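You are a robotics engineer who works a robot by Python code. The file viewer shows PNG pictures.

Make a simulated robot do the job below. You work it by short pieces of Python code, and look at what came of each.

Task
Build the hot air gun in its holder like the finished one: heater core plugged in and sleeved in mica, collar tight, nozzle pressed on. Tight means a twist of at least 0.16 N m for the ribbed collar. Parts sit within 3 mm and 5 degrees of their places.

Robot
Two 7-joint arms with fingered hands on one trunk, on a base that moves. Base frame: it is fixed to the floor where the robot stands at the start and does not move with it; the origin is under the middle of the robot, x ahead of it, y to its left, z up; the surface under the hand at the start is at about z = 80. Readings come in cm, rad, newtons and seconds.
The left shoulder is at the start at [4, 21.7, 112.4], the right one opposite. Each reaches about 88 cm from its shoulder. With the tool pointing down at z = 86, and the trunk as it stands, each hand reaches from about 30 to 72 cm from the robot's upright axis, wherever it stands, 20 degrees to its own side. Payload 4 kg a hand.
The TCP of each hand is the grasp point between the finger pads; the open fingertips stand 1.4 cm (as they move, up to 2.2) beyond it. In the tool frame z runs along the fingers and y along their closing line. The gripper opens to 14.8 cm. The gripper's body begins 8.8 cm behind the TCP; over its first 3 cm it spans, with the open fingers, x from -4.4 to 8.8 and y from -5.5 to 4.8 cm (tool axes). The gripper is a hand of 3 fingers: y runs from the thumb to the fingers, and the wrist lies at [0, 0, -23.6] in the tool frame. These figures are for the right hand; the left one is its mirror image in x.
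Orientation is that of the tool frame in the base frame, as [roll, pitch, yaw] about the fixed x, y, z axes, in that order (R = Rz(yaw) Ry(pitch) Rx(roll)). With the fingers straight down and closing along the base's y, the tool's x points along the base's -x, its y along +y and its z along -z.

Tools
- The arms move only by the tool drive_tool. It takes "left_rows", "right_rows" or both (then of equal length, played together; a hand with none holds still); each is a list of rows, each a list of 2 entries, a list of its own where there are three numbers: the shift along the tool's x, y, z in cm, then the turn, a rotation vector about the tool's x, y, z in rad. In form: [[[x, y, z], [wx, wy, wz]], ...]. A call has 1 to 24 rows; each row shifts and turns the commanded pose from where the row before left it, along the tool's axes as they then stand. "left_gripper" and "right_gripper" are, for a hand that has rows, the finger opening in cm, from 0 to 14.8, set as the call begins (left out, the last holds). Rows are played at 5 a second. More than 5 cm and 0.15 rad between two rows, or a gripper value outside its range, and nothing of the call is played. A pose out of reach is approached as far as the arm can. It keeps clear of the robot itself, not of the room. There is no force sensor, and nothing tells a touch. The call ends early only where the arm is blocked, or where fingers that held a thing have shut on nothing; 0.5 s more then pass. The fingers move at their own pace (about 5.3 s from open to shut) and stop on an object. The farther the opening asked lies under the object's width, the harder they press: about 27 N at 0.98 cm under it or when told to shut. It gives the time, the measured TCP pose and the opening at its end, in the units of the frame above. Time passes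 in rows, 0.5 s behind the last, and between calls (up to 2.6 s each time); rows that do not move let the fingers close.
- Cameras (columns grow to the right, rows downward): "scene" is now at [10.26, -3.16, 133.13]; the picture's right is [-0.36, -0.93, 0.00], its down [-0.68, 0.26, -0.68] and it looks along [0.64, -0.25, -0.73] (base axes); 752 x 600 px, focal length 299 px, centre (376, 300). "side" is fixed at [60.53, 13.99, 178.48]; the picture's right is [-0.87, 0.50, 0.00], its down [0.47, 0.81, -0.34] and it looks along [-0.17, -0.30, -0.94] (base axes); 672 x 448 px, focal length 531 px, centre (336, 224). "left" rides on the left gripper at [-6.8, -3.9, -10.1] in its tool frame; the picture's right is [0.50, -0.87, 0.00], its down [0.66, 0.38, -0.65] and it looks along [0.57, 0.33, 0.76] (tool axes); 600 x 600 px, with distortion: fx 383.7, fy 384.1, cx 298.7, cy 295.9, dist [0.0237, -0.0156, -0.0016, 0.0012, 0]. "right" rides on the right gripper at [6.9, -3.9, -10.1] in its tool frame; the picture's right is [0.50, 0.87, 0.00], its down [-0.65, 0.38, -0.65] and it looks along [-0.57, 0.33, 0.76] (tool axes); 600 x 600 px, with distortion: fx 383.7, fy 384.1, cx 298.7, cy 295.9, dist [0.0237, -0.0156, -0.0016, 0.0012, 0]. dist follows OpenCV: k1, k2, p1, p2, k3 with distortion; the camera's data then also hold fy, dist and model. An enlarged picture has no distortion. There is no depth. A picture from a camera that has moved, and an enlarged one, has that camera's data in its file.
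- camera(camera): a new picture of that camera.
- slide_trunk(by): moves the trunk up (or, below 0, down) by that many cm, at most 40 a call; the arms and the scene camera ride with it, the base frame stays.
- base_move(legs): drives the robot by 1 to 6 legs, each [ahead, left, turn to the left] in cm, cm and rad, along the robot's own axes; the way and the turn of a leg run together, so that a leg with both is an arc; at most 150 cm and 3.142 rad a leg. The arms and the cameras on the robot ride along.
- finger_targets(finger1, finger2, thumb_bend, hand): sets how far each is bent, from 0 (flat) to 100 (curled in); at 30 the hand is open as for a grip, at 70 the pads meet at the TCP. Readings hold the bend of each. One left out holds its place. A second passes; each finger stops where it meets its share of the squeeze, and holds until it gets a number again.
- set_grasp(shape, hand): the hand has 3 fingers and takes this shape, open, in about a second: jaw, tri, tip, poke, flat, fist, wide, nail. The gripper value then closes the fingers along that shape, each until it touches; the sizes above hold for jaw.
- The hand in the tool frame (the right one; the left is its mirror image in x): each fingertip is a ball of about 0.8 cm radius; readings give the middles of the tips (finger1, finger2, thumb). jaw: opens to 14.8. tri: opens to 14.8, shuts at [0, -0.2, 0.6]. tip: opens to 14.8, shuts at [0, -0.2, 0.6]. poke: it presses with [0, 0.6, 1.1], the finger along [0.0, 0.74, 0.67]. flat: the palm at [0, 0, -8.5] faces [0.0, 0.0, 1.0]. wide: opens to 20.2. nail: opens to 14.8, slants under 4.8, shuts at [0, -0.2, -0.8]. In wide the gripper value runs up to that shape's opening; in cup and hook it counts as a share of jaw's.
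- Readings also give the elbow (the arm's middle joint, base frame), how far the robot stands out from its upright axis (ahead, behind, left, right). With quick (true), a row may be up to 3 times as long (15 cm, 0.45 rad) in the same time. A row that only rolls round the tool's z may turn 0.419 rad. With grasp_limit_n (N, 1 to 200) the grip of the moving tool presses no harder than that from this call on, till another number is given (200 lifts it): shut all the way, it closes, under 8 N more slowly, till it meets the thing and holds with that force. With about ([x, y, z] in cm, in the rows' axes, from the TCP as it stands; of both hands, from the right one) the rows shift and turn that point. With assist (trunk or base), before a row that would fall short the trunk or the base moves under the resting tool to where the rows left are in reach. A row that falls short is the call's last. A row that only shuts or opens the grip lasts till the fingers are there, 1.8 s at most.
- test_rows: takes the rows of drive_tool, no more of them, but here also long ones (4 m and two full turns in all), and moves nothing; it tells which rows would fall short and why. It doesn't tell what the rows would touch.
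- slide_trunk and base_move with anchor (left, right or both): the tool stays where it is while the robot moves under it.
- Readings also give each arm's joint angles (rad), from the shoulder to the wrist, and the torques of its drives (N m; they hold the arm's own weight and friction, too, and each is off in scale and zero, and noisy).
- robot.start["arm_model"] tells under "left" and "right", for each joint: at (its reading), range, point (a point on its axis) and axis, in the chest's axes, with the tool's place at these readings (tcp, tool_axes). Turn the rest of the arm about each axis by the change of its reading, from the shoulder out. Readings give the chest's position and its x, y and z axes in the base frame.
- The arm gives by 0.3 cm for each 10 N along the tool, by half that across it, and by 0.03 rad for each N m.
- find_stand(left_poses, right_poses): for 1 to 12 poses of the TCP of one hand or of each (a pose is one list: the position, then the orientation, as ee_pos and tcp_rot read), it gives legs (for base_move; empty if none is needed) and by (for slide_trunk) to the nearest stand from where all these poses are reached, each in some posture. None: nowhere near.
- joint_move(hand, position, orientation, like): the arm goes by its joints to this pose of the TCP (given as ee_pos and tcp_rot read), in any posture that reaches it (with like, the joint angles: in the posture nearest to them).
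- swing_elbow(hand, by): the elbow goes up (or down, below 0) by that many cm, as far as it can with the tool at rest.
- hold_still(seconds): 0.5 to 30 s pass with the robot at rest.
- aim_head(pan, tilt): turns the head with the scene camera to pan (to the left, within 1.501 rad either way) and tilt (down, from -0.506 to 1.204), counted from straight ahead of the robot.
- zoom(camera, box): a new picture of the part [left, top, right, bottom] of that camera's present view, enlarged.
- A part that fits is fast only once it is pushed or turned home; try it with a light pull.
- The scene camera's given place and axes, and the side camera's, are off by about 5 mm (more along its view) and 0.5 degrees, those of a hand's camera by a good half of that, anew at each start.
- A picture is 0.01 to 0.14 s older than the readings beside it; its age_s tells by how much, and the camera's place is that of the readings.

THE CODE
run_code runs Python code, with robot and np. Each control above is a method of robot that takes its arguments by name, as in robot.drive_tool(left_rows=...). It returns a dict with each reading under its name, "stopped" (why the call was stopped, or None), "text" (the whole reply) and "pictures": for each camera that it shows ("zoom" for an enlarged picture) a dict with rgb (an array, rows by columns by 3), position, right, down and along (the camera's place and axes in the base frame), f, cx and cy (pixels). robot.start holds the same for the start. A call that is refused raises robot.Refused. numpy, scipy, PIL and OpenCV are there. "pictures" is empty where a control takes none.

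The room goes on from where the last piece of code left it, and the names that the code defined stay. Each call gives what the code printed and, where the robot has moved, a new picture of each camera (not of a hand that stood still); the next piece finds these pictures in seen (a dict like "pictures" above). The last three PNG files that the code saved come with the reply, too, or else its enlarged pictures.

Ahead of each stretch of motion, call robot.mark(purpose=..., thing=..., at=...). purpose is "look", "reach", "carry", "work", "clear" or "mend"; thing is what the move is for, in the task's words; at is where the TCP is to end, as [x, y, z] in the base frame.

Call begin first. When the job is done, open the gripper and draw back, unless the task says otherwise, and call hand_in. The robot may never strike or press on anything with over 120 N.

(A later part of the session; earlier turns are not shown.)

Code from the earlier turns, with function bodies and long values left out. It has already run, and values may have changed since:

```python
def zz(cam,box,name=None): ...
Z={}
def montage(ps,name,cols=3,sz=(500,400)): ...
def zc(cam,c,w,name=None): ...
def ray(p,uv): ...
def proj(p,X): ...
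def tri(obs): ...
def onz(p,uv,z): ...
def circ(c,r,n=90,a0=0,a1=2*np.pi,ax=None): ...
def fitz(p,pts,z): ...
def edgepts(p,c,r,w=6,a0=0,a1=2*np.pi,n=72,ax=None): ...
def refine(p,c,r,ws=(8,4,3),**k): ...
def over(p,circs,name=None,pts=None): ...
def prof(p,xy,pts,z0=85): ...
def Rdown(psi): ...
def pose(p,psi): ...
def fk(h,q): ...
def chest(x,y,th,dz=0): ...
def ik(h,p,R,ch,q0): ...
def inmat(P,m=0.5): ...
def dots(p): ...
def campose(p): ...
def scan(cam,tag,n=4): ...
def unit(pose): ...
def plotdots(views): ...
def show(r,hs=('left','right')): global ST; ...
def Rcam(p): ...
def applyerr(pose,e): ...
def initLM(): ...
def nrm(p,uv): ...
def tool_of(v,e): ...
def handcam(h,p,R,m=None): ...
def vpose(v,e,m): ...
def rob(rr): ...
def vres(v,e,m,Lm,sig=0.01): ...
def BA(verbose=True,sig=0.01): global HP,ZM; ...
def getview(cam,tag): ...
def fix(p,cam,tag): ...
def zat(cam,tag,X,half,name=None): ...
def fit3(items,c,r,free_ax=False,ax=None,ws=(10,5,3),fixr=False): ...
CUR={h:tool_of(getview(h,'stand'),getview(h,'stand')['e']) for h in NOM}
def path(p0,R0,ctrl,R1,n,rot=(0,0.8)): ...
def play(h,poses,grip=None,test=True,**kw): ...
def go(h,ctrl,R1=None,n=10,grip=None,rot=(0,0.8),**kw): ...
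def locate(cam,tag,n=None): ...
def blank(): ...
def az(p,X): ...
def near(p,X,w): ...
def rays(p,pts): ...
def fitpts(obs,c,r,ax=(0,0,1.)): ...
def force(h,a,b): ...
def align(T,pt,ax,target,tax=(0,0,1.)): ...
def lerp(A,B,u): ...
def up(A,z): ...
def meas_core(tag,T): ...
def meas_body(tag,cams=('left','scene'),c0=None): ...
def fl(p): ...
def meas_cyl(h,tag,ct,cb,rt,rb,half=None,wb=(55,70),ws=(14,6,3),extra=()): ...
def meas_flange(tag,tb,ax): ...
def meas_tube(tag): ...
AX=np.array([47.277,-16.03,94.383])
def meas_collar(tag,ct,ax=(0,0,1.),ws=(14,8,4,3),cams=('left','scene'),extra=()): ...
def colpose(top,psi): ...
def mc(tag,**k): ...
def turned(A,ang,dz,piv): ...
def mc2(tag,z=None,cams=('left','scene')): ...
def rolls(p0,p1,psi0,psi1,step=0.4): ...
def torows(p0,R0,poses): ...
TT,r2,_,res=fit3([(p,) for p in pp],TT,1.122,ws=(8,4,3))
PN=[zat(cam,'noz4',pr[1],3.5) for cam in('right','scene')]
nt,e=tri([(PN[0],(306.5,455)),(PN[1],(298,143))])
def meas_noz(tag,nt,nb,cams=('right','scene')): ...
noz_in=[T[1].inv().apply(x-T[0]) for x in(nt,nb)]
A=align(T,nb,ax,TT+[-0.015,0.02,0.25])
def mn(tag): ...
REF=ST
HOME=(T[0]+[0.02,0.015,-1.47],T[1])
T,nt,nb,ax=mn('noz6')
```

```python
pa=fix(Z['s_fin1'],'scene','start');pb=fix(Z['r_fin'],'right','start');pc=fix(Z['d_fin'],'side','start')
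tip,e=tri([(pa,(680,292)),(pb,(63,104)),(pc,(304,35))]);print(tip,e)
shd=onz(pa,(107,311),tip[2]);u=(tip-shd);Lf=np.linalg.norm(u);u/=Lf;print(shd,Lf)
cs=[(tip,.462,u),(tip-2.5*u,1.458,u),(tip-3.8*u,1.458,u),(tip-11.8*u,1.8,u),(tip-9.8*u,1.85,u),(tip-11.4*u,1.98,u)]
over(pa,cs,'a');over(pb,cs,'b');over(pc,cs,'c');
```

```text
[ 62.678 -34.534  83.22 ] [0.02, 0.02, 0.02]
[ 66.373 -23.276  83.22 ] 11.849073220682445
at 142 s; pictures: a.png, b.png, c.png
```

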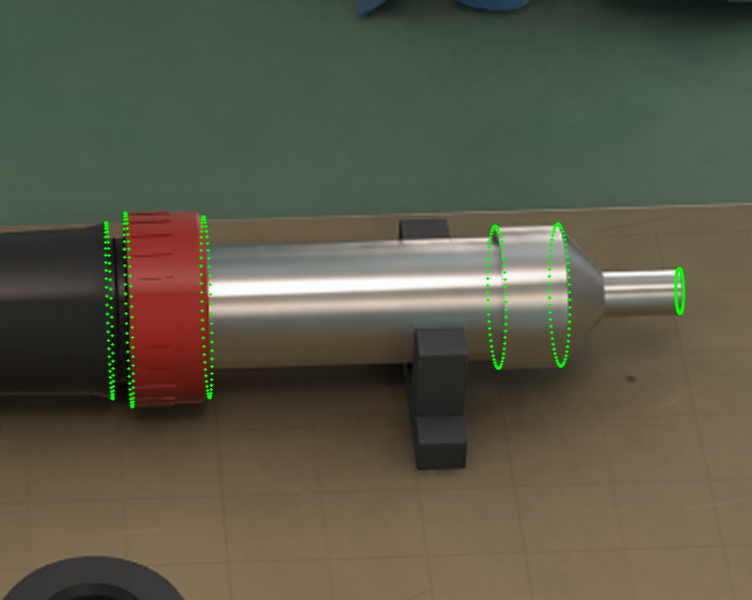

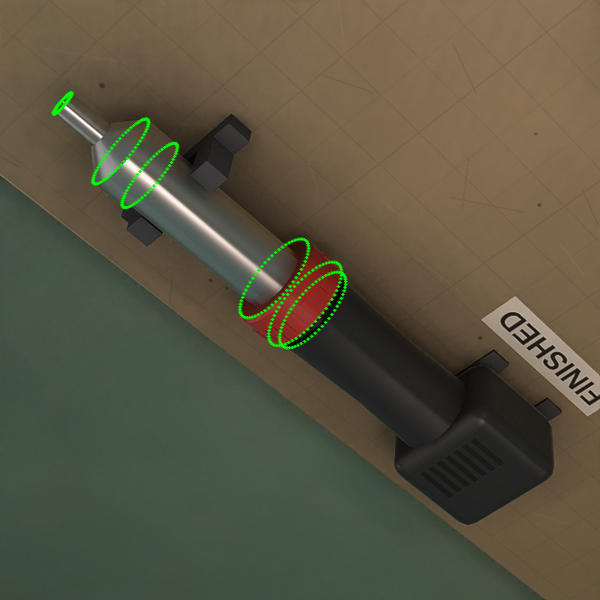

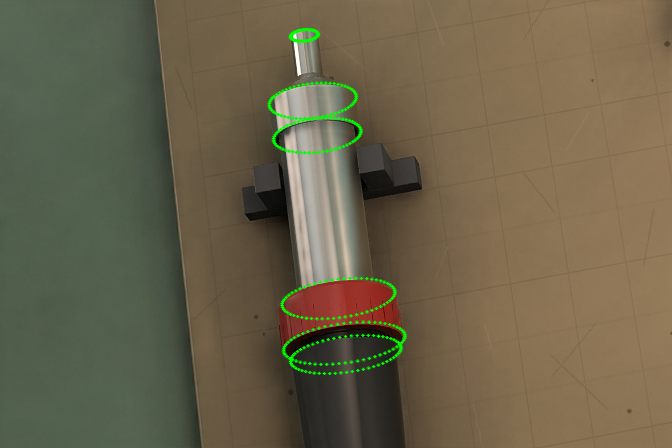

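```python
r=play('right',[up(HOME,z) for z in(-.25,-.45,-.65,-.8,-.95)],grip=0,grasp_limit_n=30);print('F',force('right',REF,ST))
noz_in=[x+[0,0,-.15] for x in noz_in]
T,nt,nb,ax=mn('noz7')
```

```text
t 142.6 stopped: None
right [47.48, -16.14, 102.49] [3.132, 0.01, -1.952] w 2.42 bend [64.0, 64.0, 65.0] tips [[1.84, 1.13, 0.54], [-1.7, 0.88, 0.51], [-0.06, -1.58, 0.47]]
   q [1.84, 0.126, -1.501, 1.518, -1.993, 2.059, 0.689] tau [13.52, -0.36, 2.59, 0.13, -0.02, 0.0, 0.1]
   aim [ 47.589 -16.094 101.702] [ 3.128  0.007 -1.952]
F [ 0.876  0.021 20.764  0.254  0.166  0.051]
locate right dots 10 of 13 res 0.002 0.002 e [ 0.13   0.061 -0.049  0.001  0.    -0.   ] sd [0.017 0.017 0.011]
   true tool [ 47.61  -16.079 102.441] [ 3.131  0.011 -1.952] minus aim [0.022 0.015 0.739] [ 0.002 -0.004  0.   ]
locate scene dots 32 of 37 res 0.003 0.008 e [-0.014  0.014  0.001  0.    -0.    -0.   ] sd [0.014 0.018 0.008]
tip [ 47.285 -16.019 104.974] 0.293 [0.0, 0.003] mouth [ 47.285 -16.008 101.163] [0.003, 0.004] len 3.811 ax [-0.    -0.003  1.   ] off [-0.013  0.017 -1.215]
slip [-0.011  0.035  0.036]
at 143 s; pictures: scene, right, side, a.png, b.png
```

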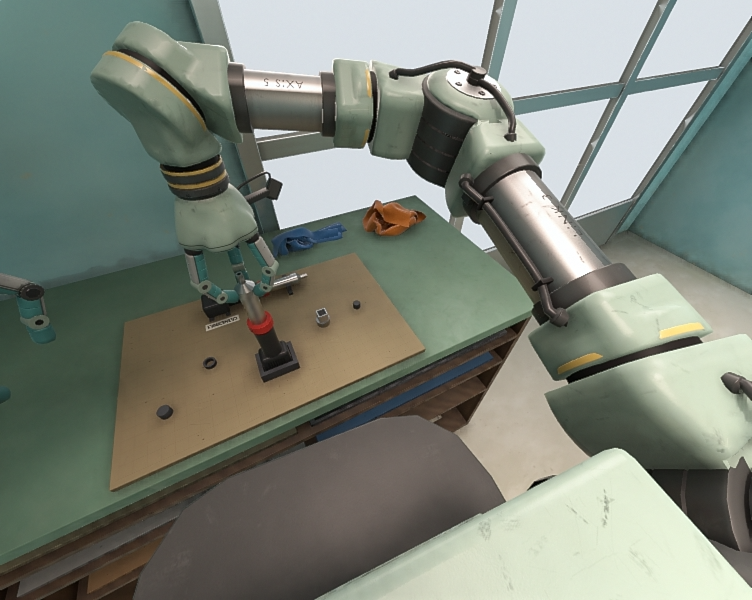

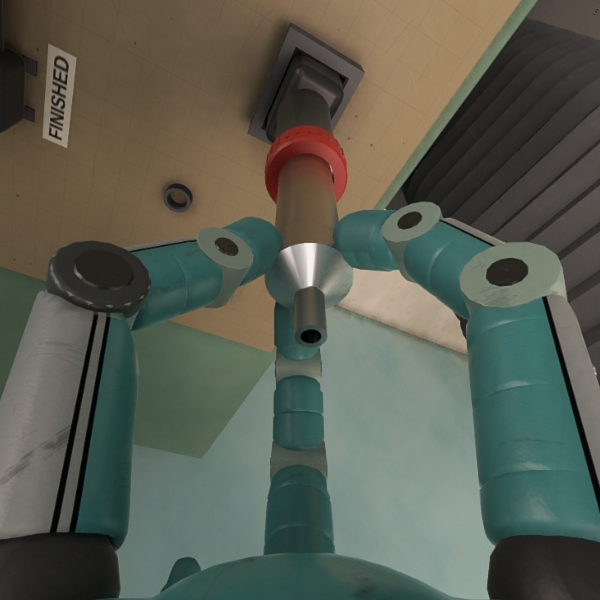

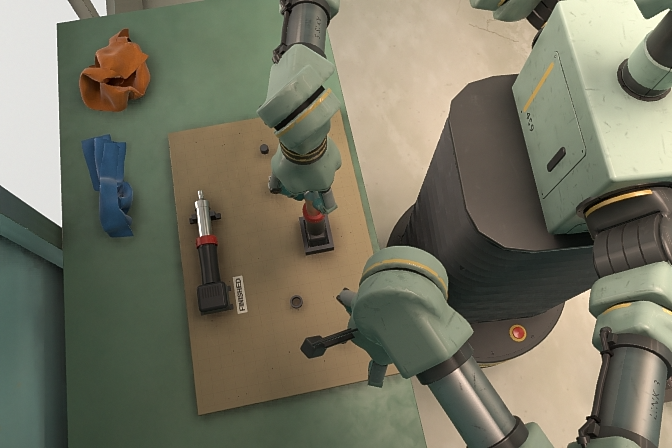

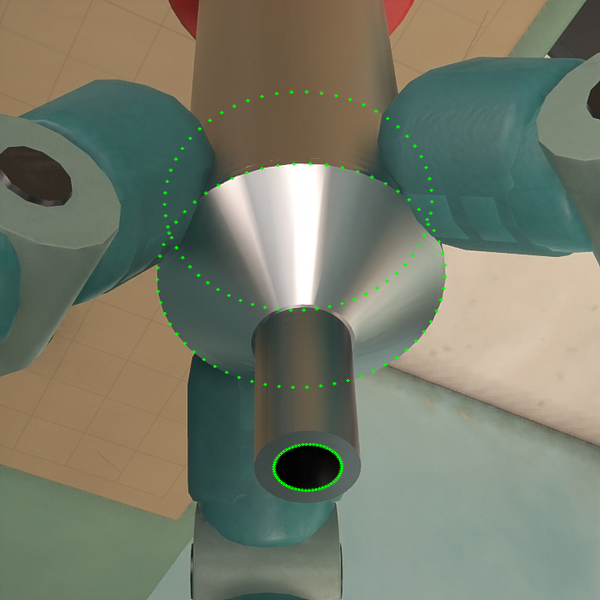

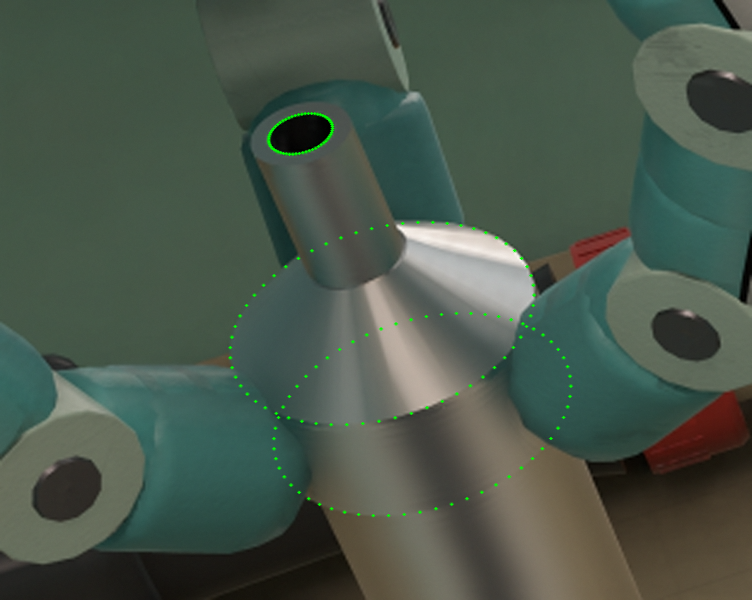

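```python
robot.mark(purpose='work',thing='nozzle: light pull to check it',at=fl(up(HOME,.3)[0]))
r=play('right',[up(HOME,z) for z in(-.5,-.1,.15,.3)]);print('F',force('right',REF,ST))
noz_in=[x+[0,0,.1] for x in noz_in]
T,nt,nb,ax=mn('noz8')
_,kt=mc2('noz8',z=95.2+nt[2]-104.98,cams=('right','scene'));print('tip - collar top',nt-kt)
```

```text
t 144.0 stopped: None
right [47.62, -16.03, 102.91] [3.128, 0.003, -1.953] w 2.37 bend [63.0, 64.0, 65.0] tips [[1.84, 1.13, 0.54], [-1.71, 1.01, 0.53], [-0.06, -1.58, 0.47]]
   q [1.855, 0.117, -1.506, 1.506, -1.986, 2.072, 0.677] tau [22.95, 0.37, 9.75, -1.11, -0.1, -0.04, 0.06]
   aim [ 47.589 -16.094 102.952] [ 3.128  0.007 -1.952]
F [ 1.029 -1.145 -2.068  0.543  0.272  0.009]
locate right dots 10 of 13 res 0.002 0.003 e [ 0.064 -0.063  0.009 -0.001  0.001  0.001] sd [0.017 0.018 0.011]
   true tool [ 47.684 -16.093 102.919] [ 3.127  0.002 -1.952] minus aim [ 0.096  0.001 -0.033] [-0.004  0.002  0.   ]
locate scene dots 32 of 37 res 0.003 0.009 e [-0.01   0.012 -0.007  0.    -0.    -0.   ] sd [0.014 0.018 0.008]
tip [ 47.362 -16.04  105.297] 0.293 [0.0, 0.002] mouth [ 47.349 -16.029 101.481] [0.003, 0.004] len 3.816 ax [ 0.003 -0.003  1.   ] off [ 0.051 -0.004 -0.897]
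slip [-0.023  0.01  -0.021]
locate right dots 10 of 13 res 0.002 0.004 e [ 0.064 -0.064  0.01  -0.001  0.001  0.001] sd [0.017 0.018 0.011]
   true tool [ 47.684 -16.094 102.92 ] [ 3.127  0.002 -1.952] minus aim [ 0.096  0.    -0.032] [-0.004  0.002  0.   ]
locate scene dots 32 of 37 res 0.003 0.009 e [-0.011  0.011 -0.008  0.    -0.    -0.   ] sd [0.014 0.018 0.008]
collar bottom [ 47.282 -16.026  93.941] [0.004, 0.003] top [ 47.297 -16.037  95.501] [0.002, 0.003]
tip - collar top [ 0.066 -0.003  9.796]
at 144 s; pictures: scene, right, side, a.png, b.png
```

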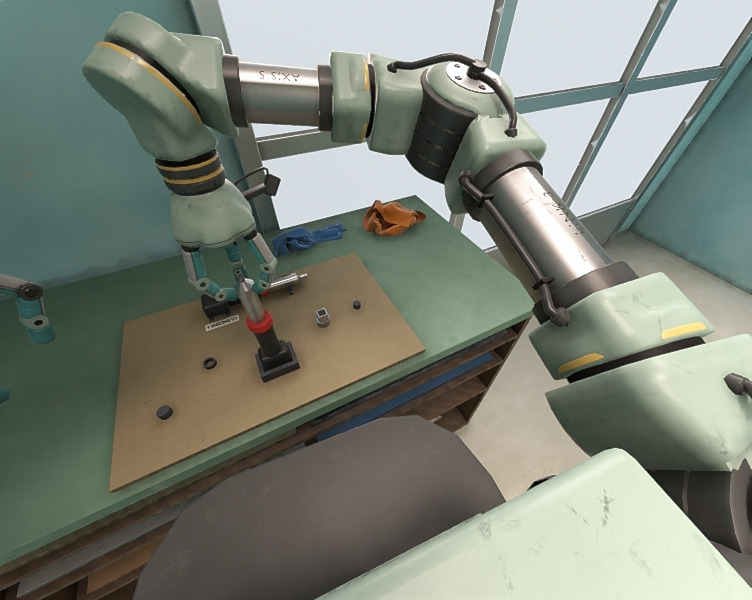

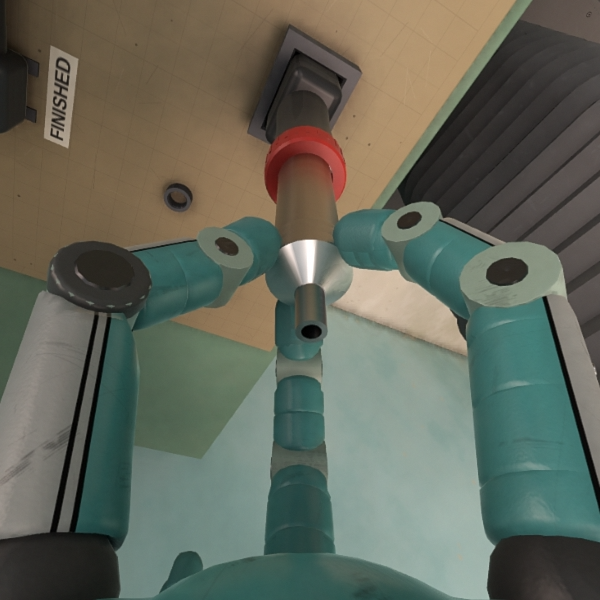

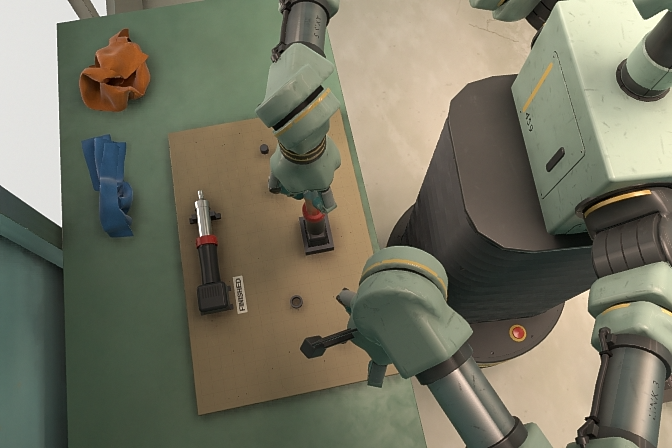

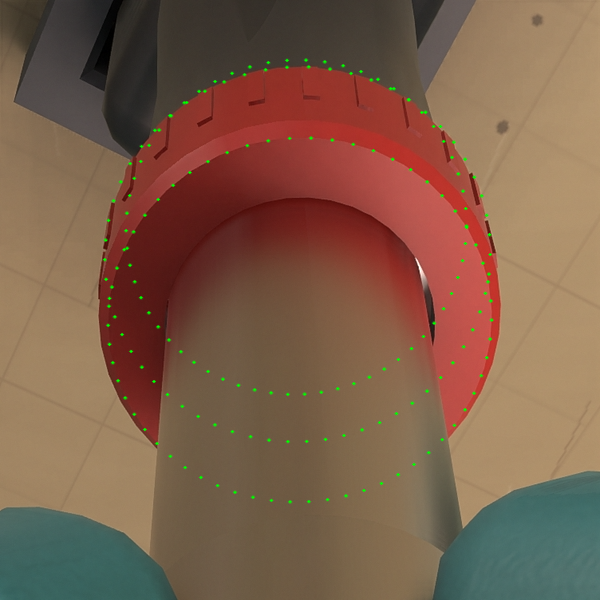

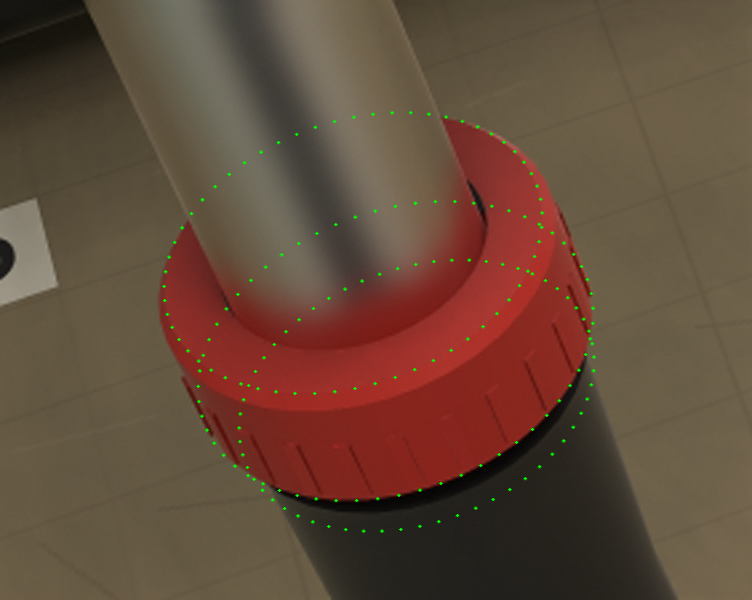

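```python
robot.mark(purpose='work',thing='nozzle: ease the pull',at=fl(HOME[0]))
H2=(HOME[0]+[-0.04,0,0],HOME[1])
r=play('right',[up(H2,z) for z in(.1,-.12)])
A=CUR['right'];g=A[0]
robot.mark(purpose='clear',thing='nozzle',at=[39,-37,110])
r=play('right',[A]*3+path(*A,[g+[0,0,4.5],g+[-.5,-1.5,8],[39,-37,110]],A[1],13),grip=8)
locate('scene','end');locate('side','end')
nt,nb,ax=meas_noz('end',TT+[0,0,2.6],TT-[0,0,1.2],cams=('scene','side'))
_,kt=mc2('end',z=95.2,cams=('scene','side'));print('tip - collar top',nt-kt)
p=zat('scene','end',AX-[0,0,1],14,'c')
```

```text
t 145.0 stopped: None
right [47.6, -15.99, 102.55] [3.129, 0.002, -1.954] w 2.4 bend [63.0, 64.0, 65.0] tips [[1.84, 1.13, 0.54], [-1.71, 1.01, 0.53], [-0.06, -1.58, 0.47]]
   q [1.847, 0.119, -1.508, 1.511, -1.99, 2.065, 0.684] tau [20.45, 0.54, 8.21, -1.26, -0.14, -0.03, -0.03]
   aim [ 47.549 -16.094 102.532] [ 3.128  0.007 -1.952]
t 149.6 stopped: None
right [39.01, -37.0, 110.08] [3.127, 0.004, -1.954] w 7.9 bend [49.0, 49.0, 49.0] tips [[4.08, 2.45, 0.6], [-4.15, 2.42, 0.56], [-0.05, -4.69, 0.53]]
   q [2.065, 0.641, -1.618, 1.674, -1.925, 2.218, 0.246] tau [19.47, -2.52, 8.24, -1.44, -0.12, 0.06, -0.01]
   aim [ 39. -37. 110.] [ 3.128  0.007 -1.952]
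locate scene dots 32 of 38 res 0.003 0.007 e [-0.011  0.017  0.001  0.    -0.    -0.   ] sd [0.014 0.018 0.008]
locate side dots 29 of 48 res 0.002 0.006 e [ 0.001  0.002  0.003 -0.     0.    -0.   ] sd [0.033 0.035 0.012]
tip [ 47.263 -16.002 104.985] 0.293 [0.002, 0.0] mouth [ 47.263 -15.999 101.174] [0.003, 0.009] len 3.811 ax [-0.    -0.001  1.   ] off [-0.035  0.026 -1.204]
locate scene dots 32 of 37 res 0.003 0.008 e [-0.011  0.017  0.001  0.    -0.    -0.   ] sd [0.014 0.018 0.008]
locate side dots 29 of 47 res 0.002 0.006 e [ 0.002  0.003  0.003 -0.     0.    -0.   ] sd [0.033 0.035 0.012]
collar bottom [ 47.214 -16.017  93.654] [0.003, 0.004] top [ 47.228 -16.008  95.217] [0.003, 0.003]
tip - collar top [0.035 0.007 9.768]
at 150 s; pictures: scene, right, side, a.png, b.png, c.png
```

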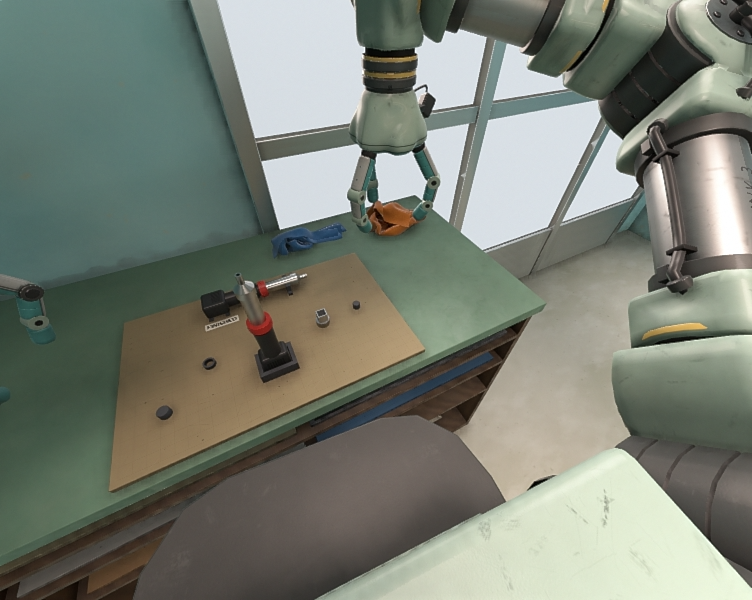

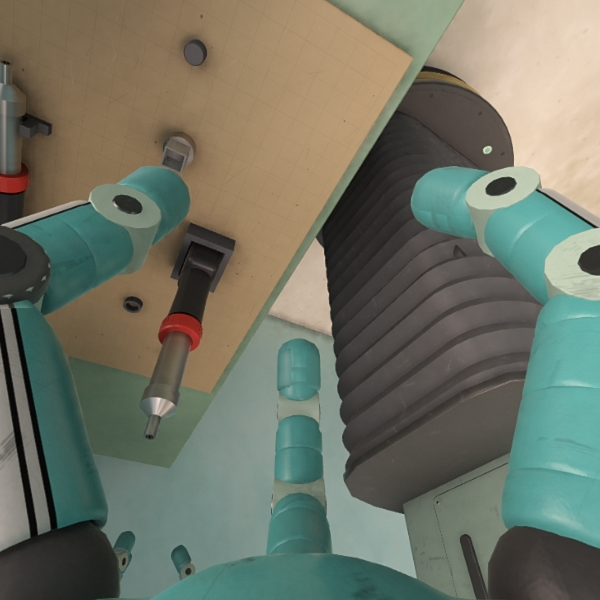

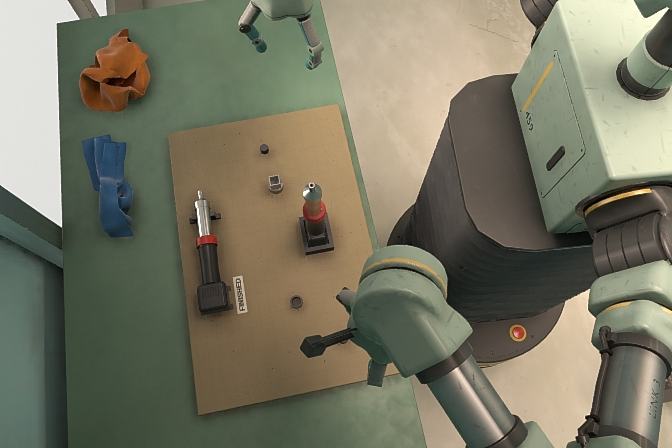

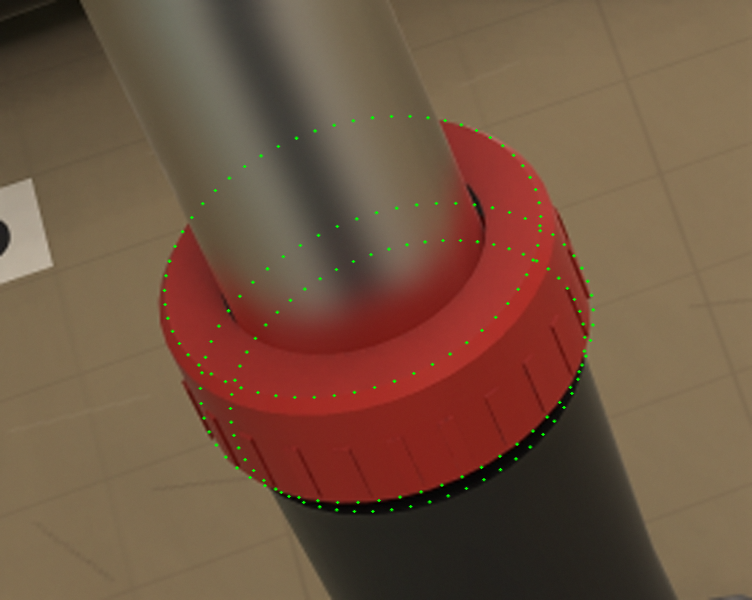

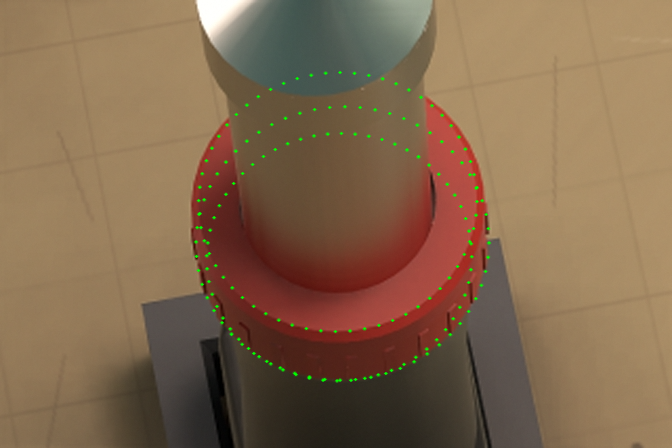

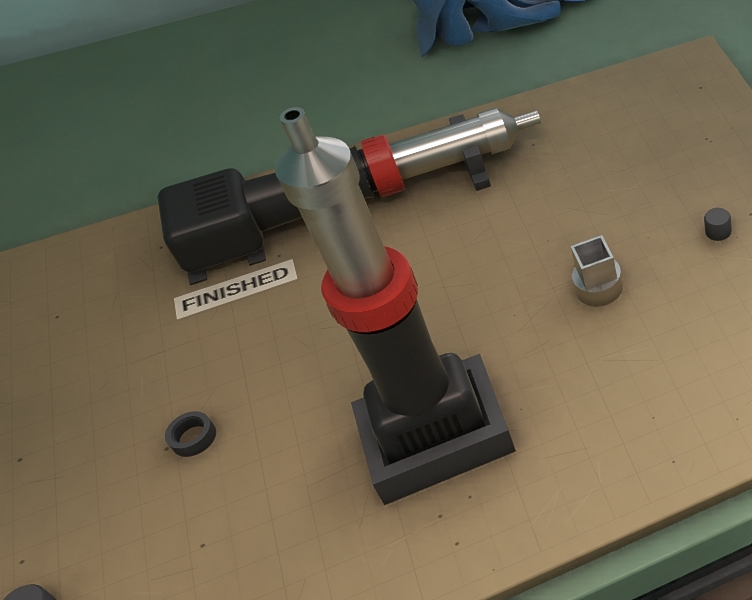

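Request:
hand_in()

```text
Handed in.
```

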